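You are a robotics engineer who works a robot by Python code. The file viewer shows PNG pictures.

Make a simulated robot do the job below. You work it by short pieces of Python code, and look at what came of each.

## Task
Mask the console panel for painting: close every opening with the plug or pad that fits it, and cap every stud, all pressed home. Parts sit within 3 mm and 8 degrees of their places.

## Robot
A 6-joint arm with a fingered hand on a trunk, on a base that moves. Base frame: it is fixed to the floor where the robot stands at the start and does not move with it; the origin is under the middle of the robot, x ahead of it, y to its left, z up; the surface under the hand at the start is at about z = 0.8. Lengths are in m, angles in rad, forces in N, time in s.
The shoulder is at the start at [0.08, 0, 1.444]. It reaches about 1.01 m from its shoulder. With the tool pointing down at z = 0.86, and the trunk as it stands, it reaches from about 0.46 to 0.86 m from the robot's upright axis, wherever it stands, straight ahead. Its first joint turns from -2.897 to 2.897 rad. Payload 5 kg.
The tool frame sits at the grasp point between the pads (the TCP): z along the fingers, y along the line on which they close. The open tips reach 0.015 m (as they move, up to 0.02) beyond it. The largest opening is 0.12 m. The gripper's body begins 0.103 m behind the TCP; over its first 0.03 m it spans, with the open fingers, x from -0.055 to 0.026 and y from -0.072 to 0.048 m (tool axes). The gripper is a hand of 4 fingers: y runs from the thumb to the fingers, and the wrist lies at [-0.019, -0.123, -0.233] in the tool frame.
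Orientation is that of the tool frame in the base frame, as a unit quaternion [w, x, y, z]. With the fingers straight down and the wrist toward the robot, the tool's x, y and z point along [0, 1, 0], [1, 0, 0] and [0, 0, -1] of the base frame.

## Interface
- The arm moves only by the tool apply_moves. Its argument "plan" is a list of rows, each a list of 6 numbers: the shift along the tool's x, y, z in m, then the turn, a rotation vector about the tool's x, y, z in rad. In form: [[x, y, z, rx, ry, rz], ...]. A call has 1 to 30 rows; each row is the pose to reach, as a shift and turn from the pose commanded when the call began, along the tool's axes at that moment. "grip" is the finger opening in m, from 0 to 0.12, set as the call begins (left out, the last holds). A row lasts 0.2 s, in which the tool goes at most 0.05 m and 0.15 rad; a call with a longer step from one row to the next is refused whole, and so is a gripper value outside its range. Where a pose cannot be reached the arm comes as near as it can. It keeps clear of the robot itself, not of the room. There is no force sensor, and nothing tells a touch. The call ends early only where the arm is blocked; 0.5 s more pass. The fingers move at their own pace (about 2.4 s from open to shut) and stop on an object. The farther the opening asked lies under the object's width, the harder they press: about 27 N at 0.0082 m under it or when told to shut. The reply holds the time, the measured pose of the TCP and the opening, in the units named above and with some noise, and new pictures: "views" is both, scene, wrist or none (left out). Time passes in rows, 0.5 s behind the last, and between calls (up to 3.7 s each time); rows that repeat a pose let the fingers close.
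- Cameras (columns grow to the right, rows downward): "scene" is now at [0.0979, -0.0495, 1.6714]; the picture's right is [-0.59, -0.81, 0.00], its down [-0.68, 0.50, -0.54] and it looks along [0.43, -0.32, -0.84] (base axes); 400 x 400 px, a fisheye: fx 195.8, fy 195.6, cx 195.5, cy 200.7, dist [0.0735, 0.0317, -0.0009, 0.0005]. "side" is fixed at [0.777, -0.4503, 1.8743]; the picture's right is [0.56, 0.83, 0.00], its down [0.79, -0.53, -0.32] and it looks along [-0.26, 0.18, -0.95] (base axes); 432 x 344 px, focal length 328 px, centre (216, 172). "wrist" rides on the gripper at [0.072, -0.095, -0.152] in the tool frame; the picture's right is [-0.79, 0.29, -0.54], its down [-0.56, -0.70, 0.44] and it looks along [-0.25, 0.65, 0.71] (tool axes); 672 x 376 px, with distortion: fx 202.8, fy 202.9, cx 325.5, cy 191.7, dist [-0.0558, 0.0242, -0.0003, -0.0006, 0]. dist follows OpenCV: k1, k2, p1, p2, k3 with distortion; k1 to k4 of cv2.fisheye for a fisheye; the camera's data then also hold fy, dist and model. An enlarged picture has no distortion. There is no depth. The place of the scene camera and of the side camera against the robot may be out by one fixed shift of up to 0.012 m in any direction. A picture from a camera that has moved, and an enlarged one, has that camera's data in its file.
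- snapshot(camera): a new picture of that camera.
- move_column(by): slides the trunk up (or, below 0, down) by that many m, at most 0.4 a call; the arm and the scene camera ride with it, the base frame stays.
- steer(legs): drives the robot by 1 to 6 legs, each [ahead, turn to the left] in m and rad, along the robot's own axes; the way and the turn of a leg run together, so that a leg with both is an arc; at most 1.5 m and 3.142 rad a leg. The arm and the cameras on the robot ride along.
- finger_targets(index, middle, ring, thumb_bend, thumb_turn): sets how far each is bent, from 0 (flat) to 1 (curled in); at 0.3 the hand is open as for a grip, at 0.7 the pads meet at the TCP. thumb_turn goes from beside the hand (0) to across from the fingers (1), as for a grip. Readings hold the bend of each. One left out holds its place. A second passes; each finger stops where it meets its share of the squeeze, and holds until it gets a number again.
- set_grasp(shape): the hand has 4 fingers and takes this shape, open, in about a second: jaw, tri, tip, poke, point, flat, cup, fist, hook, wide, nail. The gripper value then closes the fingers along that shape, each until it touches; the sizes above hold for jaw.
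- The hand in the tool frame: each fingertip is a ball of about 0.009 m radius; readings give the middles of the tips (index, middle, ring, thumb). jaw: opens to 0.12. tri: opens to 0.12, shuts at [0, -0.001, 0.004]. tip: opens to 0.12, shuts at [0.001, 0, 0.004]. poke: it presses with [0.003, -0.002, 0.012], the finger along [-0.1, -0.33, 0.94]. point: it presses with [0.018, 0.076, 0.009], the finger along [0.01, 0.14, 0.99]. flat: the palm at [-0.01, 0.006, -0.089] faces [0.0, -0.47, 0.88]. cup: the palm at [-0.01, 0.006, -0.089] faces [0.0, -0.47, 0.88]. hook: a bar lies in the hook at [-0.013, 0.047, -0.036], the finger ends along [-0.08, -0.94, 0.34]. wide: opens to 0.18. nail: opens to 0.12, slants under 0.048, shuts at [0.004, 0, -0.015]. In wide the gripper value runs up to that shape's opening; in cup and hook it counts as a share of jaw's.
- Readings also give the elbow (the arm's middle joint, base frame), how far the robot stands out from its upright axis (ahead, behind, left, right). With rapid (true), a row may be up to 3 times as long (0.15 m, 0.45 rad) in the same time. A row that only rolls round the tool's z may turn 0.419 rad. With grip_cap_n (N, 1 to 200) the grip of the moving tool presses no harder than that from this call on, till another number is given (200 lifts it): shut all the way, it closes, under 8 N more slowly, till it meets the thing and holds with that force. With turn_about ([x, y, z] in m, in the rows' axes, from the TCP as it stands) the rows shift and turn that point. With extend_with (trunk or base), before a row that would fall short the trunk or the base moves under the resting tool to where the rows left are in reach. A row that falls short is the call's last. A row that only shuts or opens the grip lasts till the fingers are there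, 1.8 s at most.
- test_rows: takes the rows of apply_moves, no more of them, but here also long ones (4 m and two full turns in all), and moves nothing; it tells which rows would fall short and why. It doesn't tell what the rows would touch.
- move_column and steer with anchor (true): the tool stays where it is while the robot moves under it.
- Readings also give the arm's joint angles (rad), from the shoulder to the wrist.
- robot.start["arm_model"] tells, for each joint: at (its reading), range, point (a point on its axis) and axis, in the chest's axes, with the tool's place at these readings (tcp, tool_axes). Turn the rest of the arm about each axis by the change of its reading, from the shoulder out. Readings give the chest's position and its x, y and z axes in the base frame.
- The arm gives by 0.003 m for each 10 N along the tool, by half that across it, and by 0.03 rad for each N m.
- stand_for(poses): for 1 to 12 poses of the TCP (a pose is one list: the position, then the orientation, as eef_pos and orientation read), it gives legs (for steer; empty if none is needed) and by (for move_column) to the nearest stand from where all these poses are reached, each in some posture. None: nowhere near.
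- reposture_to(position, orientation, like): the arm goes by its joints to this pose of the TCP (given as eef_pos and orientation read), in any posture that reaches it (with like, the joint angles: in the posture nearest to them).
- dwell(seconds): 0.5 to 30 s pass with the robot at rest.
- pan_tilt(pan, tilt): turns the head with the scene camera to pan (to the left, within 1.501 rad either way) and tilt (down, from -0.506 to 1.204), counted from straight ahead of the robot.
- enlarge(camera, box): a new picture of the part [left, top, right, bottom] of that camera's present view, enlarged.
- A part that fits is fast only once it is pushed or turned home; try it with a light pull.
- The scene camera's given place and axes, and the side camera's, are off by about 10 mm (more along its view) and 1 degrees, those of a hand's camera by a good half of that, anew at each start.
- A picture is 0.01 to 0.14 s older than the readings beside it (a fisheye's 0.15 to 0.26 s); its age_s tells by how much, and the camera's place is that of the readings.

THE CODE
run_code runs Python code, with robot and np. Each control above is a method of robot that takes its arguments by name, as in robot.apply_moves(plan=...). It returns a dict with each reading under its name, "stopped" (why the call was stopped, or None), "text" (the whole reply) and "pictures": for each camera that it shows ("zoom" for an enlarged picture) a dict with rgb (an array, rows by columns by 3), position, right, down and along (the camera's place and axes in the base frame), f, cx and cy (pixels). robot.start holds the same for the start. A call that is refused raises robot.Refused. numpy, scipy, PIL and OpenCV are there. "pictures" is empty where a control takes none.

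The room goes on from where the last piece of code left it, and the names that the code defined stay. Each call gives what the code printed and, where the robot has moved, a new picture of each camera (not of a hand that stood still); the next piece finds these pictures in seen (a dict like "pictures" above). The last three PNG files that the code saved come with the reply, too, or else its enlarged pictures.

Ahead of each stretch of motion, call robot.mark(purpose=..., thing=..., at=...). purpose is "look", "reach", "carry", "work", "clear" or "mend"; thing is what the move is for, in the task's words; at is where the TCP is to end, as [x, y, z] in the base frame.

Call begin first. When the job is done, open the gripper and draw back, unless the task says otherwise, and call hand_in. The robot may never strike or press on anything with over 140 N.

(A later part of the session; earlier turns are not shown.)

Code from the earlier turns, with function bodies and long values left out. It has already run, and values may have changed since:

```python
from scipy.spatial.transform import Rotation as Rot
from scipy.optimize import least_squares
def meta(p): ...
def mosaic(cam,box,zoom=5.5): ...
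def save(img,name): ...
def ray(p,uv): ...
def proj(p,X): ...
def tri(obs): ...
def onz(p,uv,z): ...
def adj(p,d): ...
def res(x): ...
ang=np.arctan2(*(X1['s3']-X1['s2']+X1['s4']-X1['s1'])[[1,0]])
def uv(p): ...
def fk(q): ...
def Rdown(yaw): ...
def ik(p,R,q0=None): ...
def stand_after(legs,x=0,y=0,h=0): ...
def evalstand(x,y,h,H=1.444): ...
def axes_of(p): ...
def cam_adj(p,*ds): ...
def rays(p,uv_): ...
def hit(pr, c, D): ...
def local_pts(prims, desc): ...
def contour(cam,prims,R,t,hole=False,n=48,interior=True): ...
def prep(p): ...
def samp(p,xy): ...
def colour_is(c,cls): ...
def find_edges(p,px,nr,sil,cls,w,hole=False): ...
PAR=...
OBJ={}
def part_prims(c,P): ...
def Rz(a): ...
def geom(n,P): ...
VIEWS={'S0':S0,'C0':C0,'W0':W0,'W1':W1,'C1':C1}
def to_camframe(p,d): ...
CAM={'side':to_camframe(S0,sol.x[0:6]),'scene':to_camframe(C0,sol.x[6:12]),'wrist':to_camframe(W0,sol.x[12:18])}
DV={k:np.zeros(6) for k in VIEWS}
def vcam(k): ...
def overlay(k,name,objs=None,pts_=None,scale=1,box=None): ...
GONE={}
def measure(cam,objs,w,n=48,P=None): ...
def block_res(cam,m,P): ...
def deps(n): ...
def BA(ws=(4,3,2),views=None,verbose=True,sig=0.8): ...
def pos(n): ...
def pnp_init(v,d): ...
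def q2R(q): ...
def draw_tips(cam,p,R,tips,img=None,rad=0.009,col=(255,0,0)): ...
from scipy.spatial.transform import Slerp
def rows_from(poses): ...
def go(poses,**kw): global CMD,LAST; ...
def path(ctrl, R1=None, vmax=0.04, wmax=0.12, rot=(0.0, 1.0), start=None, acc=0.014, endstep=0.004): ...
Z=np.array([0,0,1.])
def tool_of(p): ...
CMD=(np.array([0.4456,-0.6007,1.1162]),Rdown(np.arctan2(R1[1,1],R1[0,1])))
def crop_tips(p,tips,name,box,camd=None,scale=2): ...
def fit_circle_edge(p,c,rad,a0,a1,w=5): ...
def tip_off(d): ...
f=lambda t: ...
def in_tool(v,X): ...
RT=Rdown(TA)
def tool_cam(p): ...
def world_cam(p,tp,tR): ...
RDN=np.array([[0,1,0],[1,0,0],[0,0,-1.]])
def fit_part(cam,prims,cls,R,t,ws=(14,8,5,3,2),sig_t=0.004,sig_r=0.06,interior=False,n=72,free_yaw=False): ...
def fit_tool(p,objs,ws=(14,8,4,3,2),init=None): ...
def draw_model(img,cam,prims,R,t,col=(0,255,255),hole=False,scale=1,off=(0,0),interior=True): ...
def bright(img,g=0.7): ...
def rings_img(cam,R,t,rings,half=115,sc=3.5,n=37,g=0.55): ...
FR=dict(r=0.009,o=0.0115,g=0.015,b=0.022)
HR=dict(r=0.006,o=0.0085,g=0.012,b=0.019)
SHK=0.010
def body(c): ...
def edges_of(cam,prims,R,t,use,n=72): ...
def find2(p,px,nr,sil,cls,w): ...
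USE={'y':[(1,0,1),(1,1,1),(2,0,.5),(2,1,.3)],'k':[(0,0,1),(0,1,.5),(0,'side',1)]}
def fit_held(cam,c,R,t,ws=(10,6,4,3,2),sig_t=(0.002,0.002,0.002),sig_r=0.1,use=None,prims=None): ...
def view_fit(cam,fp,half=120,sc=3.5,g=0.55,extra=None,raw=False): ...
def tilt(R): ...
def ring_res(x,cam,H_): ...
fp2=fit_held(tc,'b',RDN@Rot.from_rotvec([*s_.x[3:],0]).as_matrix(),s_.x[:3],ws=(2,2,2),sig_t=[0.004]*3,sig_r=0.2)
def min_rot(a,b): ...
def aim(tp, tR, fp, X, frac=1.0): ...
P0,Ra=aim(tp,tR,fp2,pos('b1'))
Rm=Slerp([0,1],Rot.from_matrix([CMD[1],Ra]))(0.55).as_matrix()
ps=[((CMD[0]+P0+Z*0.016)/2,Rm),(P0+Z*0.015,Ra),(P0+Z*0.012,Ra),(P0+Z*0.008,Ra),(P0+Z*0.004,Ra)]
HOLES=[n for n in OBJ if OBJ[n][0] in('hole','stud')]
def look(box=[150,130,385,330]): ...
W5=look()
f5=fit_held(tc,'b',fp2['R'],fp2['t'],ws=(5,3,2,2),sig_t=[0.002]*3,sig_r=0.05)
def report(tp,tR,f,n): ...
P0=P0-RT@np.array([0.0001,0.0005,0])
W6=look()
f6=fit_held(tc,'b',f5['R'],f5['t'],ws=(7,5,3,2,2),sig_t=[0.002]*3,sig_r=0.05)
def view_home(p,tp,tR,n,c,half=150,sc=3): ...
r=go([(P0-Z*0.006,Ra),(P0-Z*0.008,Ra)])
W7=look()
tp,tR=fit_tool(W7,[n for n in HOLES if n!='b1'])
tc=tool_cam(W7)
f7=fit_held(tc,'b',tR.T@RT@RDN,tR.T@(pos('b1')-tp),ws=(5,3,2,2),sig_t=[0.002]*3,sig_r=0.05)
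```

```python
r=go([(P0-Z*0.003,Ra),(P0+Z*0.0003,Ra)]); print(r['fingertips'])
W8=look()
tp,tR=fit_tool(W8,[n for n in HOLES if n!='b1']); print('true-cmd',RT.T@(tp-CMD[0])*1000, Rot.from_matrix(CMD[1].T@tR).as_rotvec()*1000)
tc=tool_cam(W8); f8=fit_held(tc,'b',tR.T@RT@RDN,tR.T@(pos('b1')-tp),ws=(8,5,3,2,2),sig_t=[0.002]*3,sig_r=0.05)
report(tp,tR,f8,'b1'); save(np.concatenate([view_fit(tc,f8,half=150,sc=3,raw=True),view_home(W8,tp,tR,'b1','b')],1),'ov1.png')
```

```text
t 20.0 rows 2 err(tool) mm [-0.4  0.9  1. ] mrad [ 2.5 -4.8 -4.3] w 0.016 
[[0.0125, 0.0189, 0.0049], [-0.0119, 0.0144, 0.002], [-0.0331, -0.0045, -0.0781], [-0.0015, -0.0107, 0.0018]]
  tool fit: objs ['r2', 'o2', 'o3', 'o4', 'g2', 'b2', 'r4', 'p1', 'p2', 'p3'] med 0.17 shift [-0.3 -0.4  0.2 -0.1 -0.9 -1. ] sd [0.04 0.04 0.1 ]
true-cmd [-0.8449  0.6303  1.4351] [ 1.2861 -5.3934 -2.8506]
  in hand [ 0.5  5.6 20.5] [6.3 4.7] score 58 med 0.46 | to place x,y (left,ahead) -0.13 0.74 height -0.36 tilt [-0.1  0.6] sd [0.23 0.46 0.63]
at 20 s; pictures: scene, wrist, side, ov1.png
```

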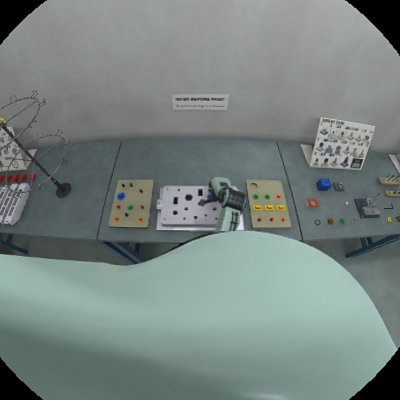

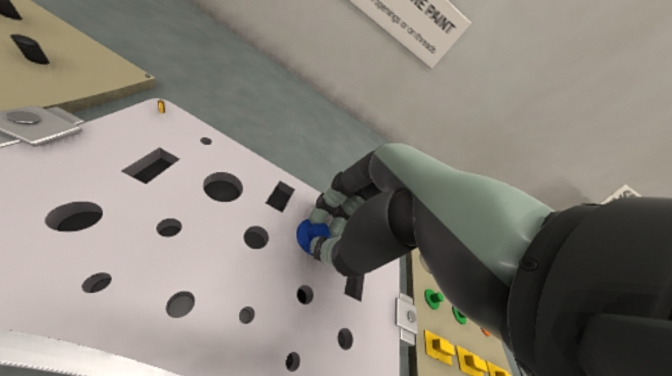

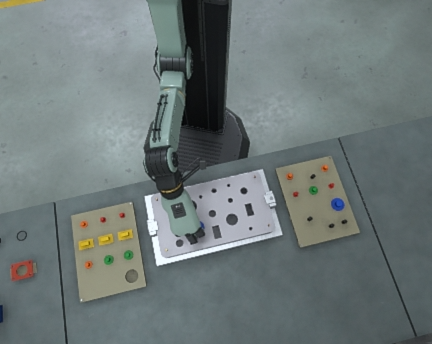

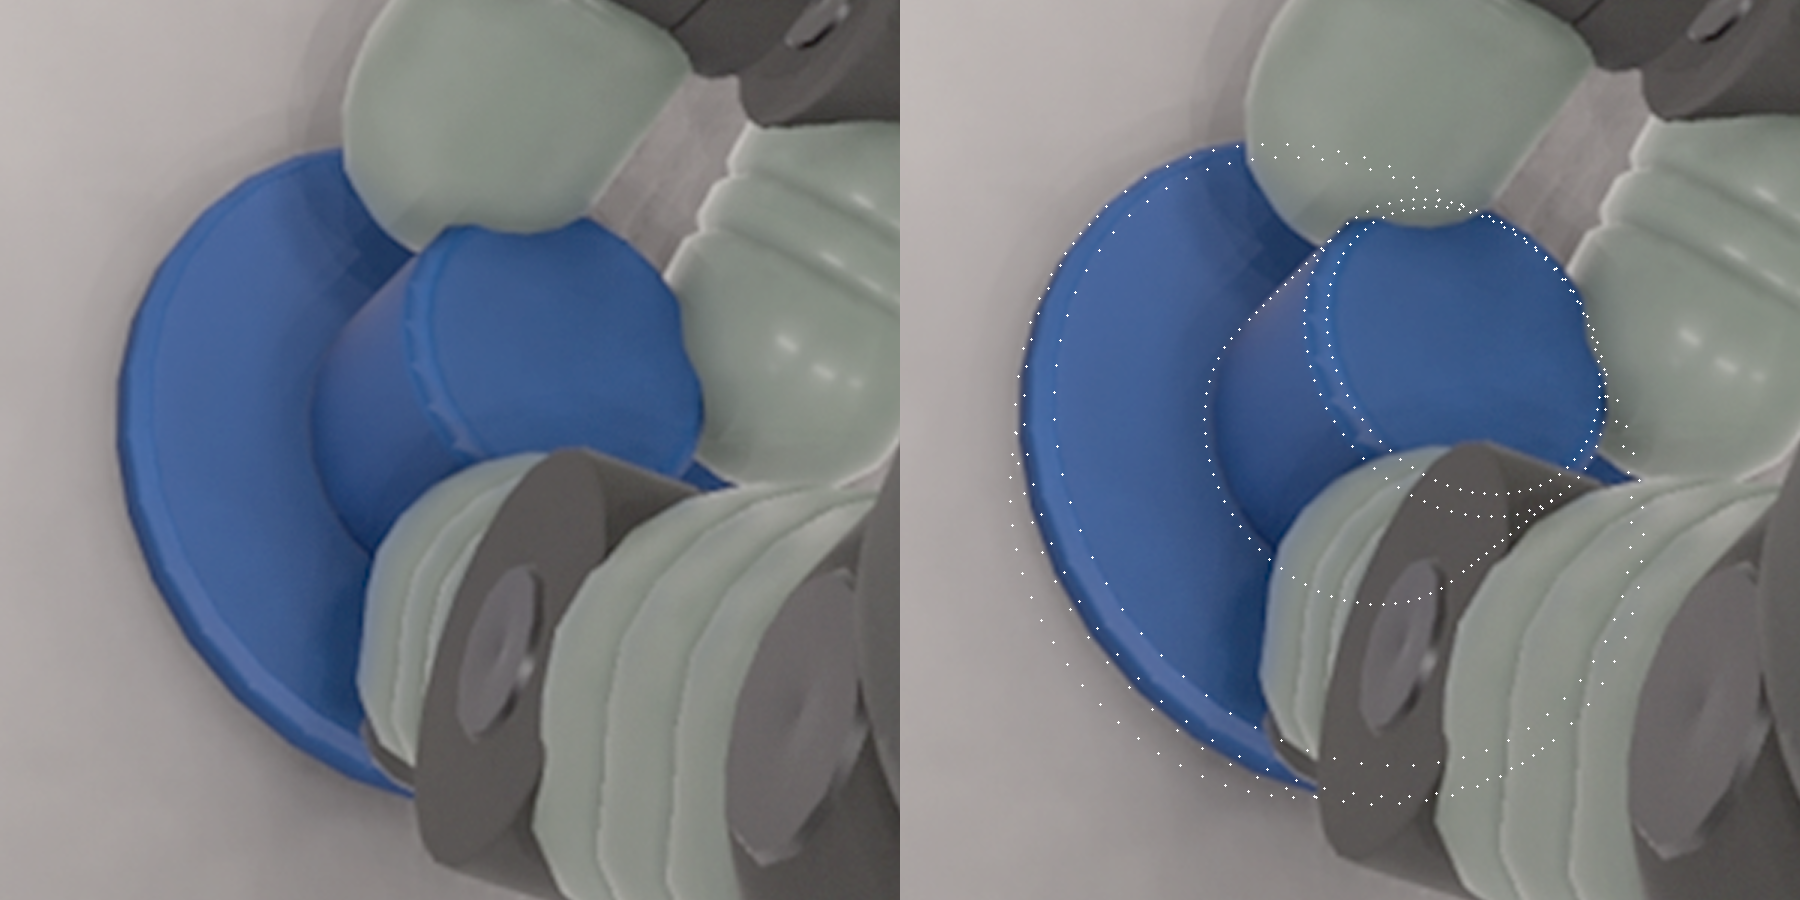

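```python
def ring_fit(obs,c):
    prims=body(c); out={}
    for u in [(1,0,1),(1,1,1),(2,1,1),(3,0,1),(3,1,1),(4,1,1)]:
        E=[]
        for cam,t in obs:
            L,px,nr,sil,W=edges_of(cam,prims,np.eye(3),t,[u],n=180); e,good=find2(cam,px,nr,sil,c,3)
            E.append((cam,t,L[good],e[good],nr[good]))
        r0=prims[u[0]][1]
        def f(x):
            return np.concatenate([np.sum((proj(cam,t+L*[1+x[0]/r0,1+x[0]/r0,1]+Z*x[1])-e)*nr,1) for cam,t,L,e,nr in E])
        s=least_squares(f,[0,0],loss='cauchy',f_scale=0.5,x_scale=1e-3)
        print(c,u[:2],'r %.2f z %.2f'%((r0+s.x[0])*1000,(prims[u[0]][2+u[1]]+s.x[1])*1000),len(s.fun),'med %.2f'%np.median(np.abs(s.fun)))
ring_fit([(world_cam(W8,tp,tR),pos('b1'))],'b')
print()
zt0=-0.0007*Z
ring_fit([(vcam('W2'),pos('bB')+zt0)],'b');ring_fit([(vcam('W2'),pos(n)+zt0) for n in('gB1','gB2')],'g'); ring_fit([(vcam('W2'),pos('oB1')+zt0)],'o')
```

```text
b (1, 0) r 22.04 z 0.53 25 med 0.14
b (1, 1) r 21.97 z 2.36 47 med 0.23
b (2, 1) r 20.70 z 2.78 66 med 0.27
b (3, 0) r 10.18 z 2.91 43 med 0.13
b (3, 1) r 10.61 z 16.92 85 med 0.26
b (4, 1) r 9.51 z 18.33 56 med 0.23

b (1, 0) r 22.13 z 0.11 40 med 0.29
b (1, 1) r 21.89 z 1.52 122 med 0.29
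b (2, 1) r 20.57 z 1.74 84 med 0.78
b (3, 0) r 10.48 z 2.81 85 med 0.25
b (3, 1) r 10.24 z 17.15 171 med 0.56
b (4, 1) r 9.37 z 18.21 171 med 0.79
g (1, 0) r 15.00 z -0.11 142 med 0.15
g (1, 1) r 14.93 z 1.67 250 med 0.25
g (2, 1) r 13.76 z 2.50 303 med 0.28
g (3, 0) r 6.60 z 2.86 152 med 0.25
g (3, 1) r 6.55 z 16.77 350 med 0.30
g (4, 1) r 5.59 z 17.96 308 med 0.73
o (1, 0) r 11.48 z -0.01 54 med 0.08
o (1, 1) r 11.45 z 1.89 135 med 0.08
o (2, 1) r 10.20 z 2.50 129 med 0.42
o (3, 0) r 5.95 z 2.91 89 med 0.07
o (3, 1) r 5.95 z 16.91 169 med 0.17
o (4, 1) r 4.97 z 17.92 152 med 0.17
at 20 s; pictures: none, as the robot has not moved
```

```python
lib=r'''
KR=dict(r=0.006,o=0.006,g=0.0066,b=0.01045)
def body(c):
    if c=='k': return [('cyl',PAR['cr'],0,PAR['ch'])]
    if c=='y': return [('box',0.0193,0.0103,-SHK,0),('box',0.023,0.014,0,0.0025),('box',PAR['ka'],PAR['kw'],0.003,0.0173)]
    return [('cyl',HR[c]-0.001,-SHK,0),('cyl',FR[c],0,0.0019),('cyl',FR[c]-0.00125,0.0019,0.0029),('cyl',KR[c],0.0029,0.0169),('cyl',KR[c]-0.001,0.0169,0.0179)]
def part_prims(c,P):
    if c=='k': return [('cyl',P['cr'],0,P['ch'])]
    if c=='y': return [('box',P['fa'],P['fw'],0,0.0025),('box',P['ka'],P['kw'],0.003,0.0173)]
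    return body(c)[1:]
def geom(n,P):
    k,c=OBJ[n]; m=n[2:] if k=='placed' else n
    R=Rz(ang+P.get(m+'.a',0)); t=np.array([P[m+'.x'],P[m+'.y'],P['zp'] if k in('hole','stud','placed') else P['zt']])
    if k=='hole': pr=[('box',P['ha'],P['hw'],-0.01,0)] if c=='y' else [('cyl',P['h'+c],-0.01,0)]
    elif k=='stud': pr=[('cyl',P['sr'],0,P['sh'])]
    else: pr=part_prims(c,P)
    return pr,R,t
def deps(n):
    k,c=OBJ[n]; m=n[2:] if k=='placed' else n; d=[m+'.x',m+'.y']+([m+'.a'] if c=='y' else [])
    if k=='hole': d+=['zp']+(['ha','hw'] if c=='y' else ['h'+c])
    elif k=='stud': d+=['zp','sr','sh']
    elif c=='k': d+=['zt' if k=='cap' else 'zp','cr','ch']
    else: d+=['zt' if k=='plug' else 'zp']+(['fa','fw','ka','kw'] if c=='y' else [])
    return d
def measure(cam,objs,w,n=48,P=None):
    P=P or PAR; out=[]
    for nme in objs:
        pr,R,t=geom(nme,P); hole=OBJ[nme][0]=='hole'
        if (t-cam['position'])@cam['along']<0.06: continue
        c=proj(cam,t); H,W=cam['rgb'].shape[:2]
        if not(-150<c[0]<W+150 and -150<c[1]<H+150): continue
        ct=contour(cam,pr,R,t,hole=hole,n=n,interior=OBJ[nme][1]=='y')
        if ct is None: continue
        D,px,nr,sil=ct
        e,good=find_edges(cam,px,nr,sil,OBJ[nme][1],w,hole)
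        if good.sum()>=max(6,0.3*sil.sum()): out.append((nme,D[good],e[good],nr[good],np.where(sil[good],1,0.3)))
    return out
def add_view(name,p,tp,tR,present):
    VIEWS[name]=p; GONE[name]=set(OBJ)-set(present)
    c0=cam_adj(p,CAM['wrist']); c1=world_cam(p,tp,tR); A=axes_of(c0)
    DV[name]=np.concatenate([A.T@(c1['position']-c0['position']),Rot.from_matrix(A.T@axes_of(c1)).as_rotvec()])
def placed(part,place):
    n='P_'+place; OBJ[n]=('placed',OBJ[part][1])
    for v in VIEWS: GONE.setdefault(v,set()).add(n)
    NOW.discard(part); NOW.discard(place)
    if OBJ[part][1]!='k': NOW.add(n)
    DONE.append((part,place))
'''
open('lib6.py','w').write(lib); exec(lib)
NOW=set(OBJ); DONE=[]
PAR['zt']-=0.0007
add_view('W8',W8,tp,tR,[n for n in HOLES if n!='b1'])
placed('bB','b1')
BA(ws=(3,2,2))
for n in ['gB1','gB2','oB1','rB1','y1','g2','g3']: print(n,uv(pos(n))*1000)
OFF=np.array([-0.0008,0.0,0.0004])   # true - commanded, tool axes
GY=dict(r=0.0023,o=0.0023,k=0.0022,g=0.0022,b=0.0017,y=0.0)
GZ=dict(r=0.0158,o=0.0160,g=0.0165,b=0.0167,y=0.0167,k=0.0160)
def grasp_pose(n,R): 
    c=OBJ[n][1]; return pos(n)-R@(np.array([0,GY[c],GZ[c]])+OFF)
def reach(n,thing,R=None,grip=0.028,top=0.905):
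    R=RT if R is None else R
    tgt=grasp_pose(n,R); p=CMD[0]; up=-CMD[1][:,2]
    robot.mark(purpose='clear',thing=DONE_NAME[0],at=list(map(float,p)))
    go([CMD],grip=grip)
    robot.mark(purpose='reach',thing=thing,at=list(map(float,tgt)))
    ps=path([p+Z*0.015,np.array([*p[:2],top]),np.array([*tgt[:2],top]),tgt+Z*0.025,tgt],R,rot=(0.1,0.8),acc=0.012,endstep=0.003)
    r=go(ps); print(r['fingertips'])
    return r
def check_grasp(n,name=None,box=[190,170,400,376]):
    global Wg,tpg,tRg
    Wg=mosaic('wrist',box,zoom=6); tpg,tRg=fit_tool(Wg,list(NOW))
    c=OBJ[n][1]; t=tRg.T@(pos(n)-tpg); print('  true-cmd',np.round(CMD[1].T@(tpg-CMD[0])*1000,2),'part in tool',np.round(t*1000,2),'want',(0,GY[c]*1000,GZ[c]*1000))
    tc=tool_cam(Wg); f=fit_held(tc,c,tRg.T@geom(n,PAR)[1],t,ws=(5,3,2,2),sig_t=[0.001]*3,sig_r=0.01)
    print('  part fit',np.round(f['t']*1000,2),np.round(tilt(f['R']),1),'score %.0f med %.2f'%(f['score'],f['med']))
    save(np.concatenate([view_fit(tc,f,half=150,sc=2.5,raw=True),view_fit(tc,f,half=150,sc=2.5)],1),'ov1.png')
    if name: add_view(name,Wg,tpg,tRg,NOW)
    return f
DONE_NAME=['blue plug']
r=reach('gB1','green plug',grip=0.030); fg=check_grasp('gB1','W9')
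```

```text
{'S0': (24, 0.19), 'C0': (38, 0.13), 'W0': (26, 0.12), 'W1': (21, 0.12), 'C1': (38, 0.14), 'W2': (6, 0.21), 'W4': (11, 0.13), 'W8': (10, 0.13)}
{'zp': np.float64(851.13), 'zt': np.float64(813.14), 'tf': np.float64(0.02), 'hr': np.float64(6.03), 'ho': np.float64(8.52), 'hg': np.float64(12.01), 'hb': np.float64(18.95), 'ha': np.float64(20.03), 'hw': np.float64(11.05), 'fr': np.float64(9.14), 'fo': np.float64(11.76), 'fg': np.float64(15.25), 'fb': np.float64(22.31), 'fa': np.float64(22.34), 'fw': np.float64(13.56), 'kr': np.float64(5.94), 'ko': np.float64(5.92), 'kg': np.float64(6.49), 'kb': np.float64(10.37), 'ka': np.float64(11.38), 'kw': np.float64(4.93), 'kh': np.float64(16.22), 'sr': np.float64(2.93), 'sh': np.float64(12.34), 'cr': np.float64(6.35), 'ch': np.float64(18.63)}
sd mm zp,x,y [1.2174 0.7568 0.8019]
side [4.5598 4.2559 5.8801 1.3395 2.1645 6.4057] [1.2599 2.0828 0.9545 1.564  1.1118 1.2449]
scene [ -4.8545  -0.3163   2.9452  26.2789  -6.9165 -12.3789] [1.6794 1.6963 1.929  2.2713 2.269  2.377 ]
wrist [  1.6923  -4.3538 -20.505    1.5553  13.4124  -7.7829] [0.3957 0.446  1.4087 1.1095 1.0194 1.167 ]
S0 [0. 0. 0. 0. 0. 0.]
C0 [-0.1871  0.5319  0.0527  0.7006 -0.3423 -1.1679]
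W0 [ 0.0388 -0.0427 -0.5426 -1.4811 -0.5234 -1.42  ]
W1 [ 0.1504 -0.3503  0.1094  0.3076 -0.224   0.6666]
C1 [ 0.0527 -0.5411 -0.0055  0.3506  0.0656  0.6727]
W2 [-0.5671  0.7736 -0.192   0.7439 -1.3745  0.2803]
W4 [ 0.0477 -0.823   0.5402  0.7331  1.7352 -0.253 ]
W8 [ 0.174   0.2624 -0.0041 -0.0067  0.488   0.4983]
gB1 [ 749.5827 -386.1354  813.1424]
gB2 [ 749.7768 -448.2428  813.1424]
oB1 [ 750.006  -510.3609  813.1424]
rB1 [ 621.3192 -386.4975  813.1424]
y1 [ 685.7598 -386.7422  813.1424]
g2 [ 689.5392 -102.7535  851.1255]
g3 [ 755.0203 -220.8332  851.1255]
t 21.5 rows 1 err(tool) mm [-0.4 -0.  -0.2] mrad [-0.3 -4.3 -4.5] w 0.0305 
t 24.4 rows 12 err(tool) mm [0.  0.9 0.2] mrad [-2.8  0.5 -2. ] w 0.0323 
[[0.0112, 0.0243, 0.0039], [-0.0127, 0.0237, 0.0038], [-0.0328, -0.0096, -0.0645], [0.0, -0.025, 0.003]]
  tool fit: objs ['y3', 'y2', 'oB1', 'gB1', 'y1'] med 0.50 shift [ 0.  -0.8 -0.9 -0.1 -0.2 -1.8] sd [0.08 0.19 0.35]
  true-cmd [-0.87  1.09  0.93] part in tool [ 0.1   1.1  15.97] want (0, 2.2, 16.5)
  part fit [-0.2   1.53 16.52] [-0.1  0.3] score 91 med 0.43
at 24 s; pictures: scene, wrist, side, ov1.png
```

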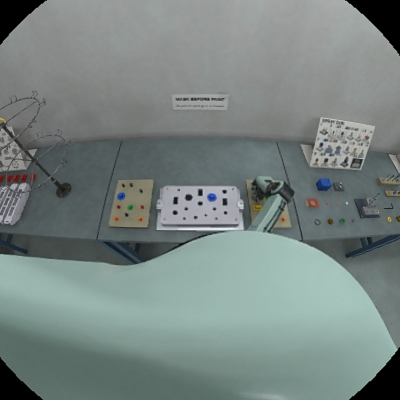

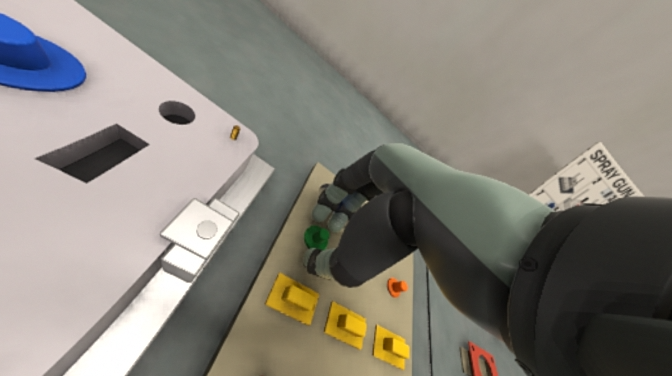

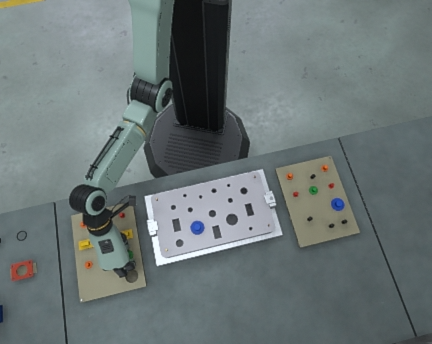

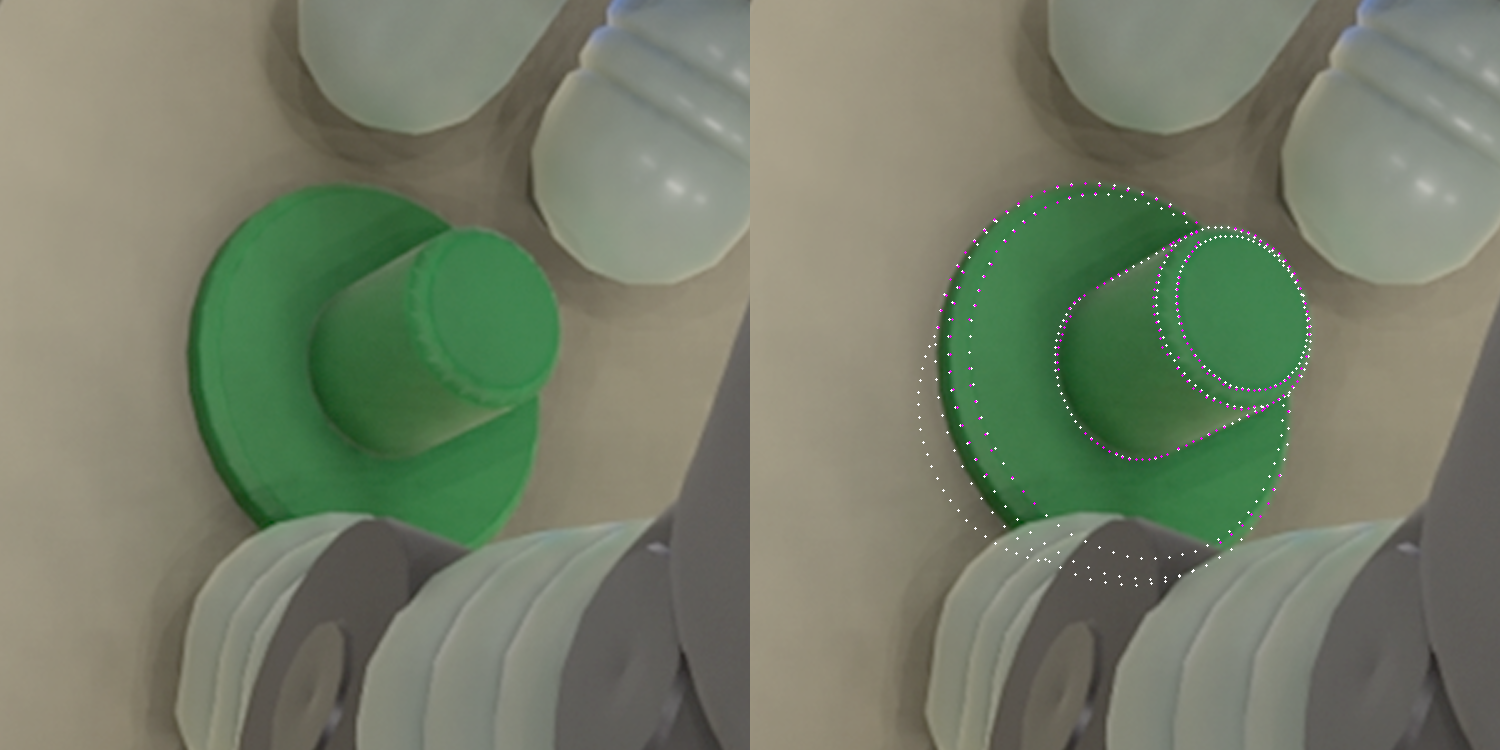

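```python
r=go([CMD],grip=0.0,grip_cap_n=12); print(r['fingertips'])
def noshank(c): 
    b=body(c)
    if c!='k': b[0]=b[0][:-2]+(-1e-4,0)
    return b
def held_now(c,f0,seated=False,ws=(8,5,3,2,2),box=[270,195,382,270]):
    z=mosaic('wrist',box,zoom=6); tc=tool_cam(z)
    f=fit_held(tc,c,f0['R'],f0['t'],ws=ws,sig_t=[0.002]*3,sig_r=0.05,prims=noshank(c) if seated else None)
    q=(np.array(LAST['fingertips'])[[0,1,3]]-f['t'])@f['R']*1000
    print('  held',np.round(f['t']*1000,2),np.round(tilt(f['R']),1),'score %.0f med %.2f'%(f['score'],f['med']),'tips r',np.round(np.hypot(q[:,0],q[:,1]),1),'z',np.round(q[:,2],1))
    save(np.concatenate([view_fit(tc,f,half=130,sc=2.8,raw=True),view_fit(tc,f,half=130,sc=2.8)],1),'ov1.png')
    return f
fh=held_now('g',fg,seated=True)
```

```text
t 26.1 rows 1 err(tool) mm [-0.   1.3 -0.3] mrad [-2.8  0.5 -4.8] w 0.0108 
[[0.0115, 0.0103, 0.0051], [-0.0126, 0.0167, 0.0041], [-0.0334, -0.008, -0.0689], [0.0009, -0.0141, 0.0022]]
  held [ 0.24  0.33 17.39] [-0.6  2.2] score 46 med 0.67 tips r [14.8 20.3 15. ] z [12.5 14.  14.6]
at 26 s; pictures: scene, wrist, side, ov1.png
```

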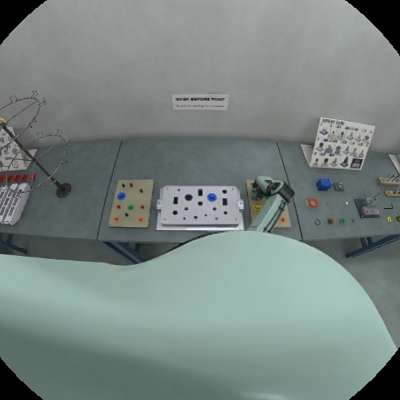

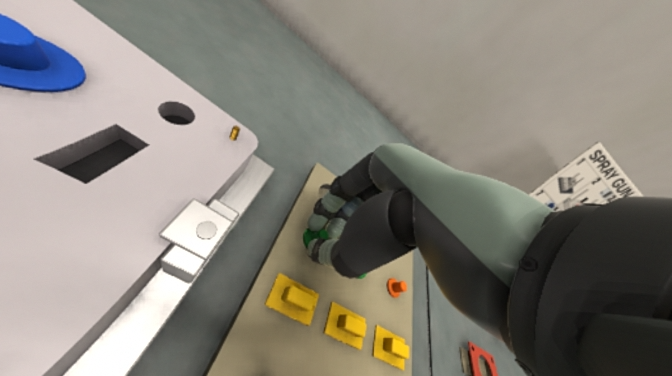

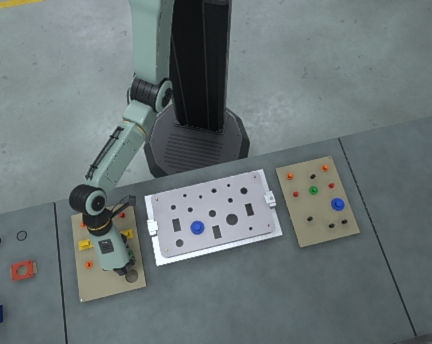

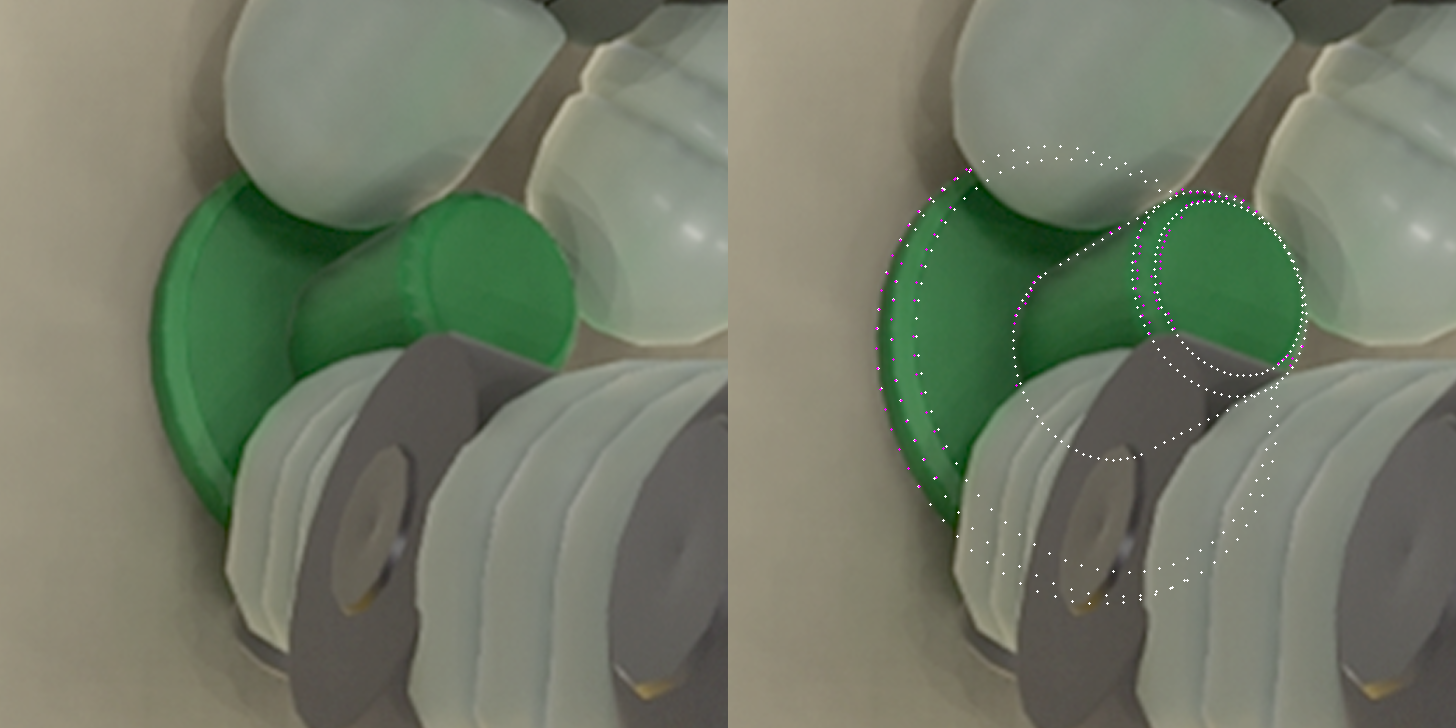

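```python
print(r['text']); q=robot.snapshot(camera='wrist'); print(q.keys()); fh=held_now('g',fg,seated=True)
```

```text
clock: 26.1
eef_pos: [0.5615, -0.6275, 0.8303]
orientation: [0.001, 0.822, 0.569, 0.001]
gripper_width: 0.0108
shape: tri
bend: [0.68, 0.65, 0.97, 0.66, 1.0]
fingertips: [[0.0115, 0.0103, 0.0051], [-0.0126, 0.0167, 0.0041], [-0.0334, -0.008, -0.0689], [0.0009, -0.0141, 0.0022]]
joint angles: [0.215, 0.278, 0.0, 1.405, 0.41, -1.175, -0.716]
elbow: [0.2591, -0.3133, 1.0626]
joints allow a turn about the tool's z of: [2.618, -1.222]
trunk travel left (down, up): [-0.723, 0.117]
robot x, y, heading: [0.1263, -0.1283, -0.796]
stands out: [0.731, 0.296, 0.338, 0.338]
chest position: [0.1243, -0.1274, 1.4438]
chest axes: [[0.696, -0.718, -0.0001], [0.718, 0.696, -0.0001], [0.0001, 0.0, 1.0]]
head pan, tilt: [0.428, 1.101]
dict_keys(['stopped', 'text', 'taken', 'pictures'])
  held [ 0.2   0.44 17.28] [-0.   1.2] score 44 med 0.55 tips r [14.8 20.5 14.9] z [12.4 13.5 14.8]
at 26 s; pictures: ov1.png
```

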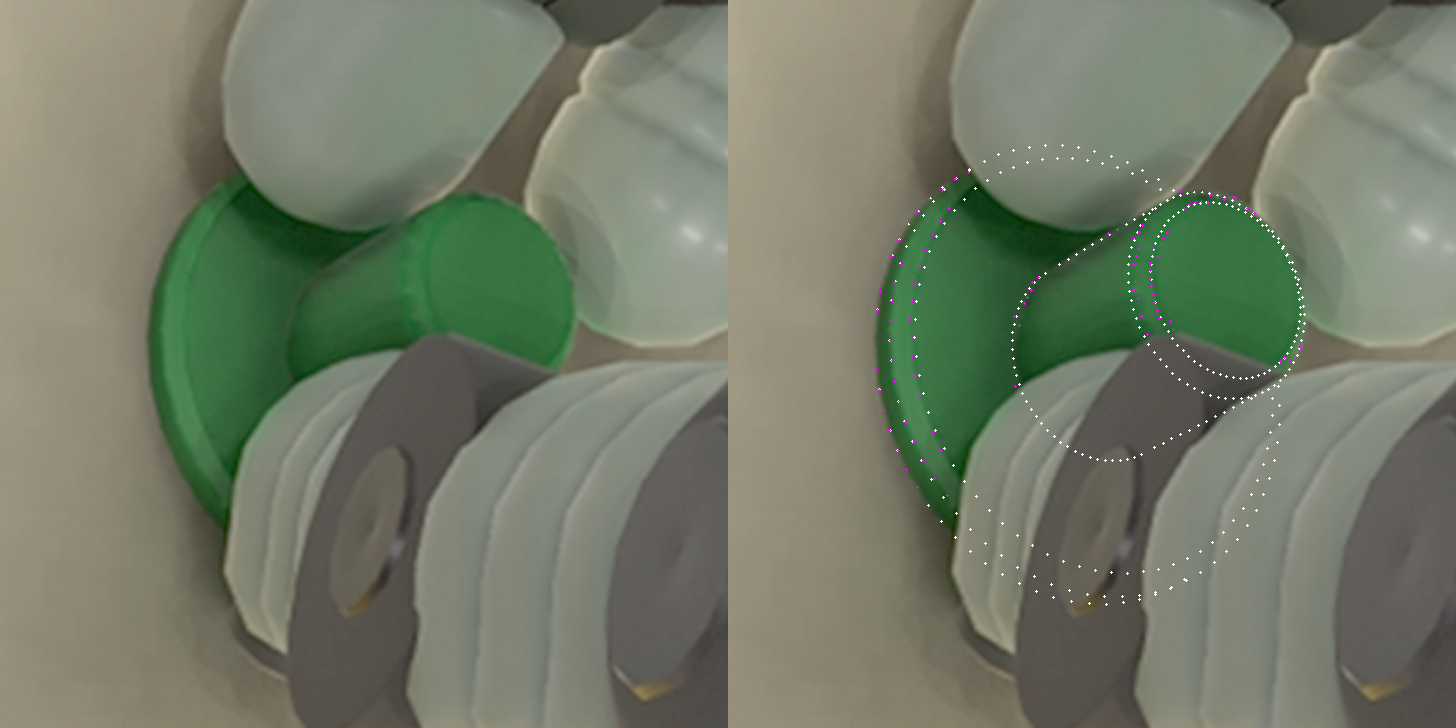

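```python
r=robot.finger_targets(middle=0.74); LAST=r; print(r['bend'],r['fingertips'],r['gripper_width'],r['shape'],r['clock'],r['stopped']); fh=held_now('g',fg,seated=True)
```

```text
[0.67, 0.71, 0.98, 0.67, 1.0] [[0.0115, 0.0115, 0.0044], [-0.0143, 0.009, 0.0], [-0.0334, -0.0089, -0.0713], [-0.0014, -0.0131, 0.0034]] 0.0127 fingers 27.0 None
  held [-0.35  1.84 17.2 ] [0.8 1.6] score 49 med 0.42 tips r [14.9 15.7 15.4] z [13.2 17.2 13.4]
at 27 s; pictures: scene, wrist, side, ov1.png
```

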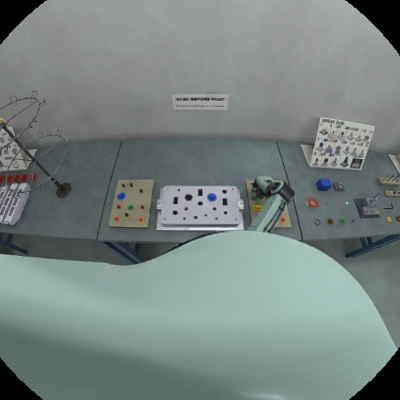

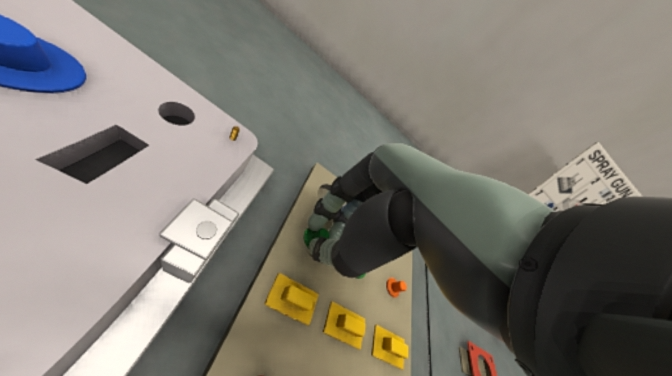

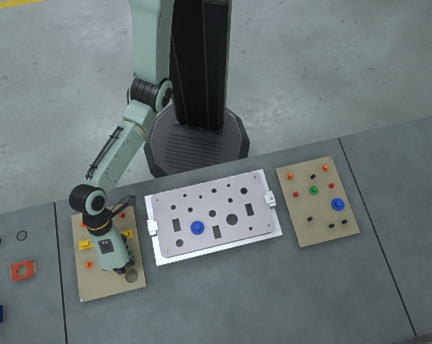

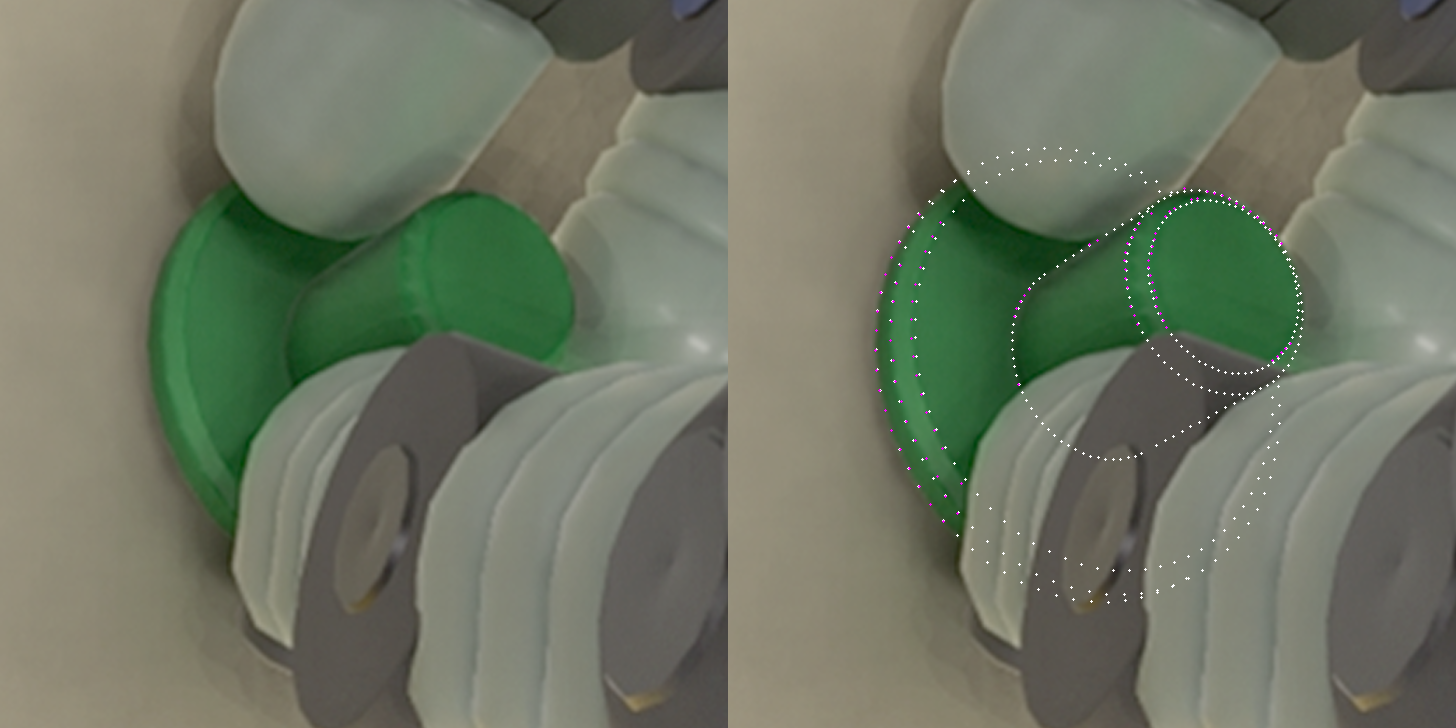

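```python
def carry(place,thing,f,R=None,h=0.016,top=0.922,**kw):
    R=CMD[1] if R is None else R
    tgt=pos(place)+Z*h-R@(f['t']+OFF); p=CMD[0]
    robot.mark(purpose='carry',thing=thing,at=list(map(float,tgt)))
    r=go(path([p+Z*0.03,np.array([*p[:2],top]),np.array([*tgt[:2],top]),tgt],R,rot=(0.12,0.9),acc=0.010,endstep=0.003),**kw); print(r['fingertips'])
    return r
def multi_fit(tc,c,f0,seated=False,wide=True):
    best=[]; pr=noshank(c) if seated else None
    piv=f0['t']+f0['R'][:,2]*0.0135
    for tx,ty,dz in ([(0,0,0),(.1,0,0),(-.1,0,0),(0,.1,0),(0,-.1,0),(0,0,.002),(.07,.07,.002),(-.07,.07,.002)] if wide else [(0,0,0)]):
        Ri=f0['R']@Rot.from_rotvec([tx,ty,0]).as_matrix(); ti=piv-Ri[:,2]*(0.0135+dz)
        best.append(fit_held(tc,c,Ri,ti,ws=(12,8,5,3,2,2),sig_t=[0.002]*3,sig_r=0.08,prims=pr))
    best.sort(key=lambda q:-q['score'])
    if wide: print('  alts',[(np.round(q['t']*1000,1).tolist(),np.round(tilt(q['R']),1).tolist(),round(q['score'])) for q in best[:4]])
    return best[0]
def look_place(place,c,f0,seated=False,wide=True,skip=()):
    global Wp,tp,tR
    Wp=look(); tp,tR=fit_tool(Wp,[n for n in NOW if n!=place and n not in skip and (OBJ[n][0] in('hole','stud','placed'))])
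    print('  true-cmd',np.round(RT.T@(tp-CMD[0])*1000,2))
    tc=tool_cam(Wp); f=multi_fit(tc,c,f0,seated,wide); report(tp,tR,f,place)
    q=(np.array(LAST['fingertips'])[[0,1,3]]-f['t'])@f['R']*1000; print('  tips r',np.round(np.hypot(q[:,0],q[:,1]),1),'z',np.round(q[:,2],1))
    save(np.concatenate([view_fit(tc,f,half=130,sc=2.8,raw=True),view_fit(tc,f,half=130,sc=2.8)],1),'ov1.png')
    return f
r=carry('g2','green plug',fh); fp=look_place('g2','g',fh)
```

```text
t 30.1 rows 14 err(tool) mm [-0.8  0.8 -1.1] mrad [-2.8  0.5 -2. ] w 0.0101 
[[0.0109, 0.0105, 0.0049], [-0.0139, 0.0058, 0.0005], [-0.0334, -0.0089, -0.0713], [-0.0007, -0.0122, 0.0024]]
  tool fit: objs ['r3', 'p2', 'p3', 'o4', 'g1', 'r4', 'o2', 'o3', 'r2', 'b2', 'p1', 'o1'] med 0.16 shift [ 0.4  0.4 -0.2 -0.4  0.6  0.1] sd [0.04 0.04 0.07]
  true-cmd [ 0.21  0.84 -0.36]
  alts [([-1.5, 3.1, 18.6], [2.5, 4.9], 52), ([-1.3, 2.7, 18.2], [2.8, 5.8], 52), ([-0.9, 1.8, 17.1], [3.0, 6.1], 50), ([-1.2, 2.6, 18.0], [2.5, 5.7], 49)]
  in hand [-1.5  3.1 18.6] [2.5 4.9] score 52 med 0.42 | to place x,y (left,ahead) -0.18 2.11 height 15.32 tilt [2.6 5. ] sd [0.31 0.58 0.82]
  tips r [13.3 13.2 16.7] z [14.8 17.8 14.9]
at 30 s; pictures: scene, wrist, side, ov1.png
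```

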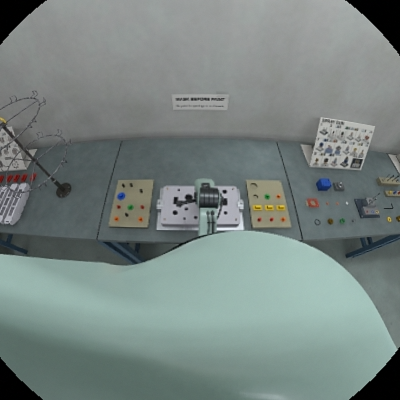

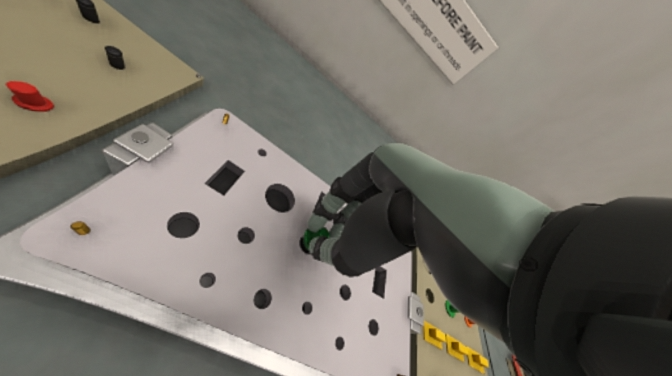

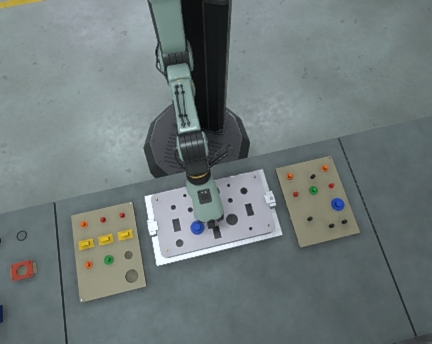

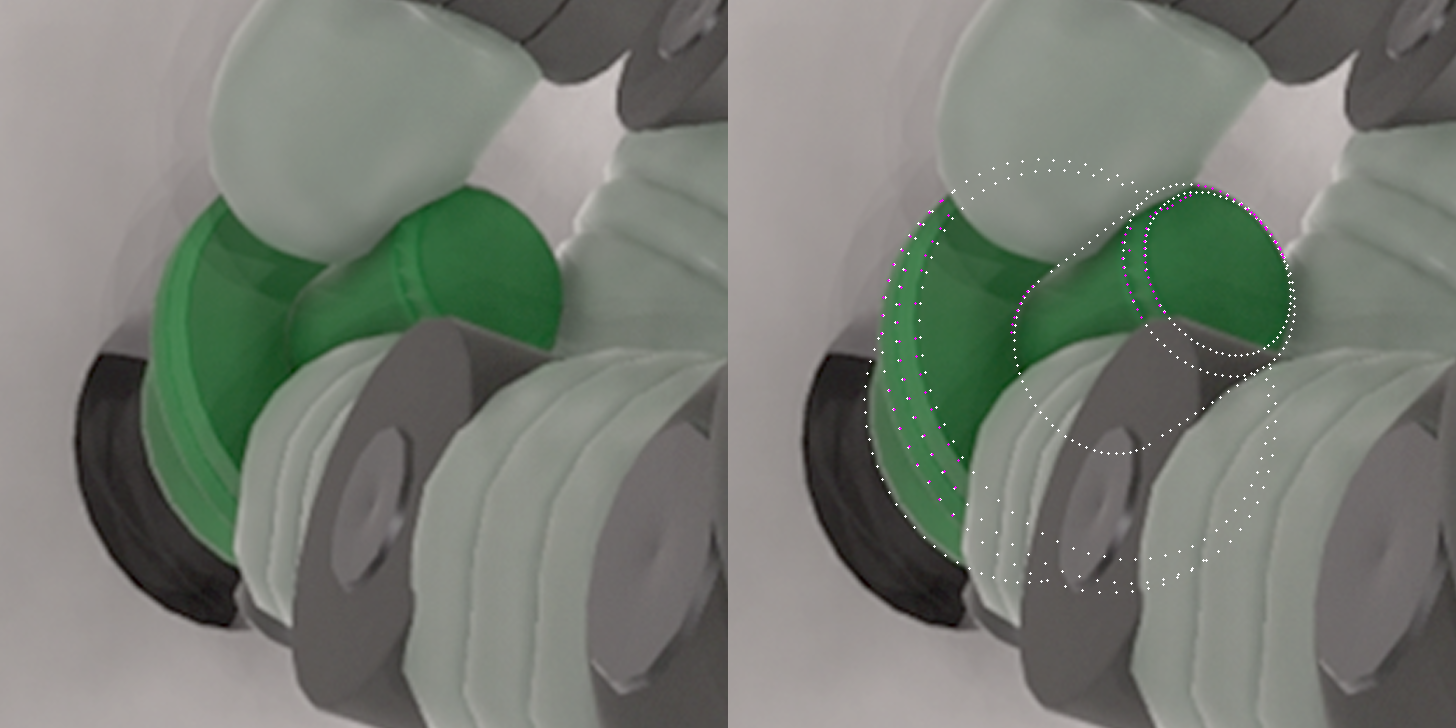

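```python
lib=r'''
def fit_held(cam,c,R,t,ws=(10,6,4,3,2),sig_t=(0.002,0.002,0.002),sig_r=0.1,use=None,prims=None,tips=None):
    prims=prims or body(c); x=np.zeros(6); sg=np.concatenate([sig_t,[sig_r,sig_r,0.1 if c=='y' else 1e-4]])
    pose=lambda x:(R@Rot.from_rotvec(x[3:]).as_matrix(),t+x[:3])
    for w in ws:
        L,px,nr,sil,W=edges_of(cam,prims,*pose(x),use or USE[c]); e,good=find2(cam,px,nr,sil,c,w)
        L,e,nr=L[good],e[good],nr[good]; wt=np.where(sil,1,0.6*W)[good]
        def f(x):
            Rr,tt=pose(x); out=np.sum((proj(cam,L@Rr.T+tt)-e)*nr,1)
            if tips is None: return np.append(out,0)
            q=(np.array(tips)[[0,3]]-tt)@Rr; rr=np.abs(q[:,1]) if c=='y' else np.hypot(q[:,0],q[:,1])
            return np.append(out,(rr[1]-rr[0]-DTH)/0.001)
        for it in range(5):
            r0=f(x); Jm=np.array([(f(x+1e-6*np.eye(6)[j])-r0)/1e-6 for j in range(6)]).T
            ww=np.append(wt**2/(1+(r0[:-1]/(0.3*w))**2)*0.5,1)
            Hm=Jm.T@(Jm*ww[:,None])+np.diag(1/sg**2); x=x-np.linalg.solve(Hm,Jm.T@(r0*ww)+x/sg**2)
    Rr,tt=pose(x); r0=f(x); rt=r0[-1]; r0=r0[:-1]
    return dict(R=Rr,t=tt,score=float(np.sum(wt/(1+(r0/0.7)**2))-0.5*rt**2),n=len(r0),med=float(np.median(np.abs(r0))) if len(r0) else 9,sd=np.sqrt(np.diag(np.linalg.inv(Hm))),e=e,prims=prims,c=c)
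DTH=0.0008
def multi_fit(tc,c,f0,seated=False,wide=True):
    best=[]; pr=noshank(c) if seated else None
    piv=f0['t']+f0['R'][:,2]*0.0135
    for tx,ty,dz in ([(0,0,0),(.1,0,0),(-.1,0,0),(0,.1,0),(0,-.1,0),(0,0,.002),(.07,.07,.002),(-.07,.07,.002)] if wide else [(0,0,0)]):
        Ri=f0['R']@Rot.from_rotvec([tx,ty,0]).as_matrix(); ti=piv-Ri[:,2]*(0.0135+dz)
        best.append(fit_held(tc,c,Ri,ti,ws=(12,8,5,3,2,2),sig_t=[0.002]*3,sig_r=0.08,prims=pr,tips=LAST['fingertips']))
    best.sort(key=lambda q:-q['score'])
    if wide: print('  alts',[(np.round(q['t']*1000,1).tolist(),np.round(tilt(q['R']),1).tolist(),round(q['score'])) for q in best[:4]])
    return best[0]
def insert(place,thing,f,hend=0.003,frac=1.0,dxy=(0,0)):
    global P0,Ra
    P0,Ra=aim(tp,tR,f,pos(place),frac)
    if f['c']=='y':
        Rw=Ra@CMD[1].T@tR@f['R']; Rh=geom(place,PAR)[1]; a=np.arctan2((Rh.T@Rw)[1,0],(Rh.T@Rw)[0,0]); a=(a+np.pi/2)%np.pi-np.pi/2
        D=Rz(-a); X=P0+Ra@f['t']; Ra=D@Ra; P0=X-Ra@f['t']; print('  yaw fix %.2f'%np.degrees(a))
    P0=P0+RT@np.array([dxy[0],dxy[1],0])
    h0=(tp+tR@f['t']-pos(place))[2]; h1=max(h0-0.002,0.0125); ps=[]
    if np.linalg.norm(Rot.from_matrix(CMD[1].T@Ra).as_rotvec())>0.05:
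        ps.append(((CMD[0]+P0+Z*h1)/2,Slerp([0,1],Rot.from_matrix([CMD[1],Ra]))(0.5).as_matrix()))
    ps+=[(P0+Z*h,Ra) for h in (h1,h1-0.0025,(h1-0.0025+hend)/2,hend)]
    robot.mark(purpose='carry',thing=thing,at=list(map(float,ps[-1][0])))
    r=go(ps); print(r['fingertips']); return r
'''
open('lib7.py','w').write(lib); exec(lib)
fp=multi_fit(tool_cam(Wp),'g',fh); report(tp,tR,fp,'g2'); fp_hover=fp; W10=Wp
r=insert('g2','green plug',fp); fp=look_place('g2','g',fp,seated=True,wide=False)
```

```text
alts [([-0.7, 1.3, 16.3], [3.0, 6.0], 52), ([-0.8, 1.5, 16.6], [3.0, 5.9], 51), ([-0.7, 1.6, 16.6], [2.7, 5.5], 48), ([-0.7, 1.6, 16.4], [3.0, 4.7], 47)]
  in hand [-0.7  1.3 16.3] [3. 6.] score 52 med 0.38 | to place x,y (left,ahead) 0.67 0.29 height 17.67 tilt [3.1 6. ] sd [0.26 0.49 0.65]
t 31.6 rows 5 err(tool) mm [ 0.5  0.7 -2.7] mrad [-5.2 -1.4 -5.7] w 0.0099 
[[0.0109, 0.0105, 0.0049], [-0.0142, 0.0047, -0.0007], [-0.0334, -0.0089, -0.0713], [-0.001, -0.0106, 0.002]]
  tool fit: objs ['r3', 'p3', 'o4', 'g1', 'r4', 'o2', 'o3', 'r2', 'b2'] med 0.18 shift [ 0.8 -0.3 -0.1 -0.1  0.6  0. ] sd [0.04 0.04 0.08]
  true-cmd [ 0.02  0.09 -3.56]
  in hand [-0.7  1.9 17. ] [2.  6.3] score 44 med 0.64 | to place x,y (left,ahead) -0.20 0.00 height 5.53 tilt [-0.9  0.1] sd [0.29 0.58 0.74]
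  tips r [13.3 14.1 14.1] z [13.4 17.5 13.6]
at 32 s; pictures: scene, wrist, side, ov1.png
```

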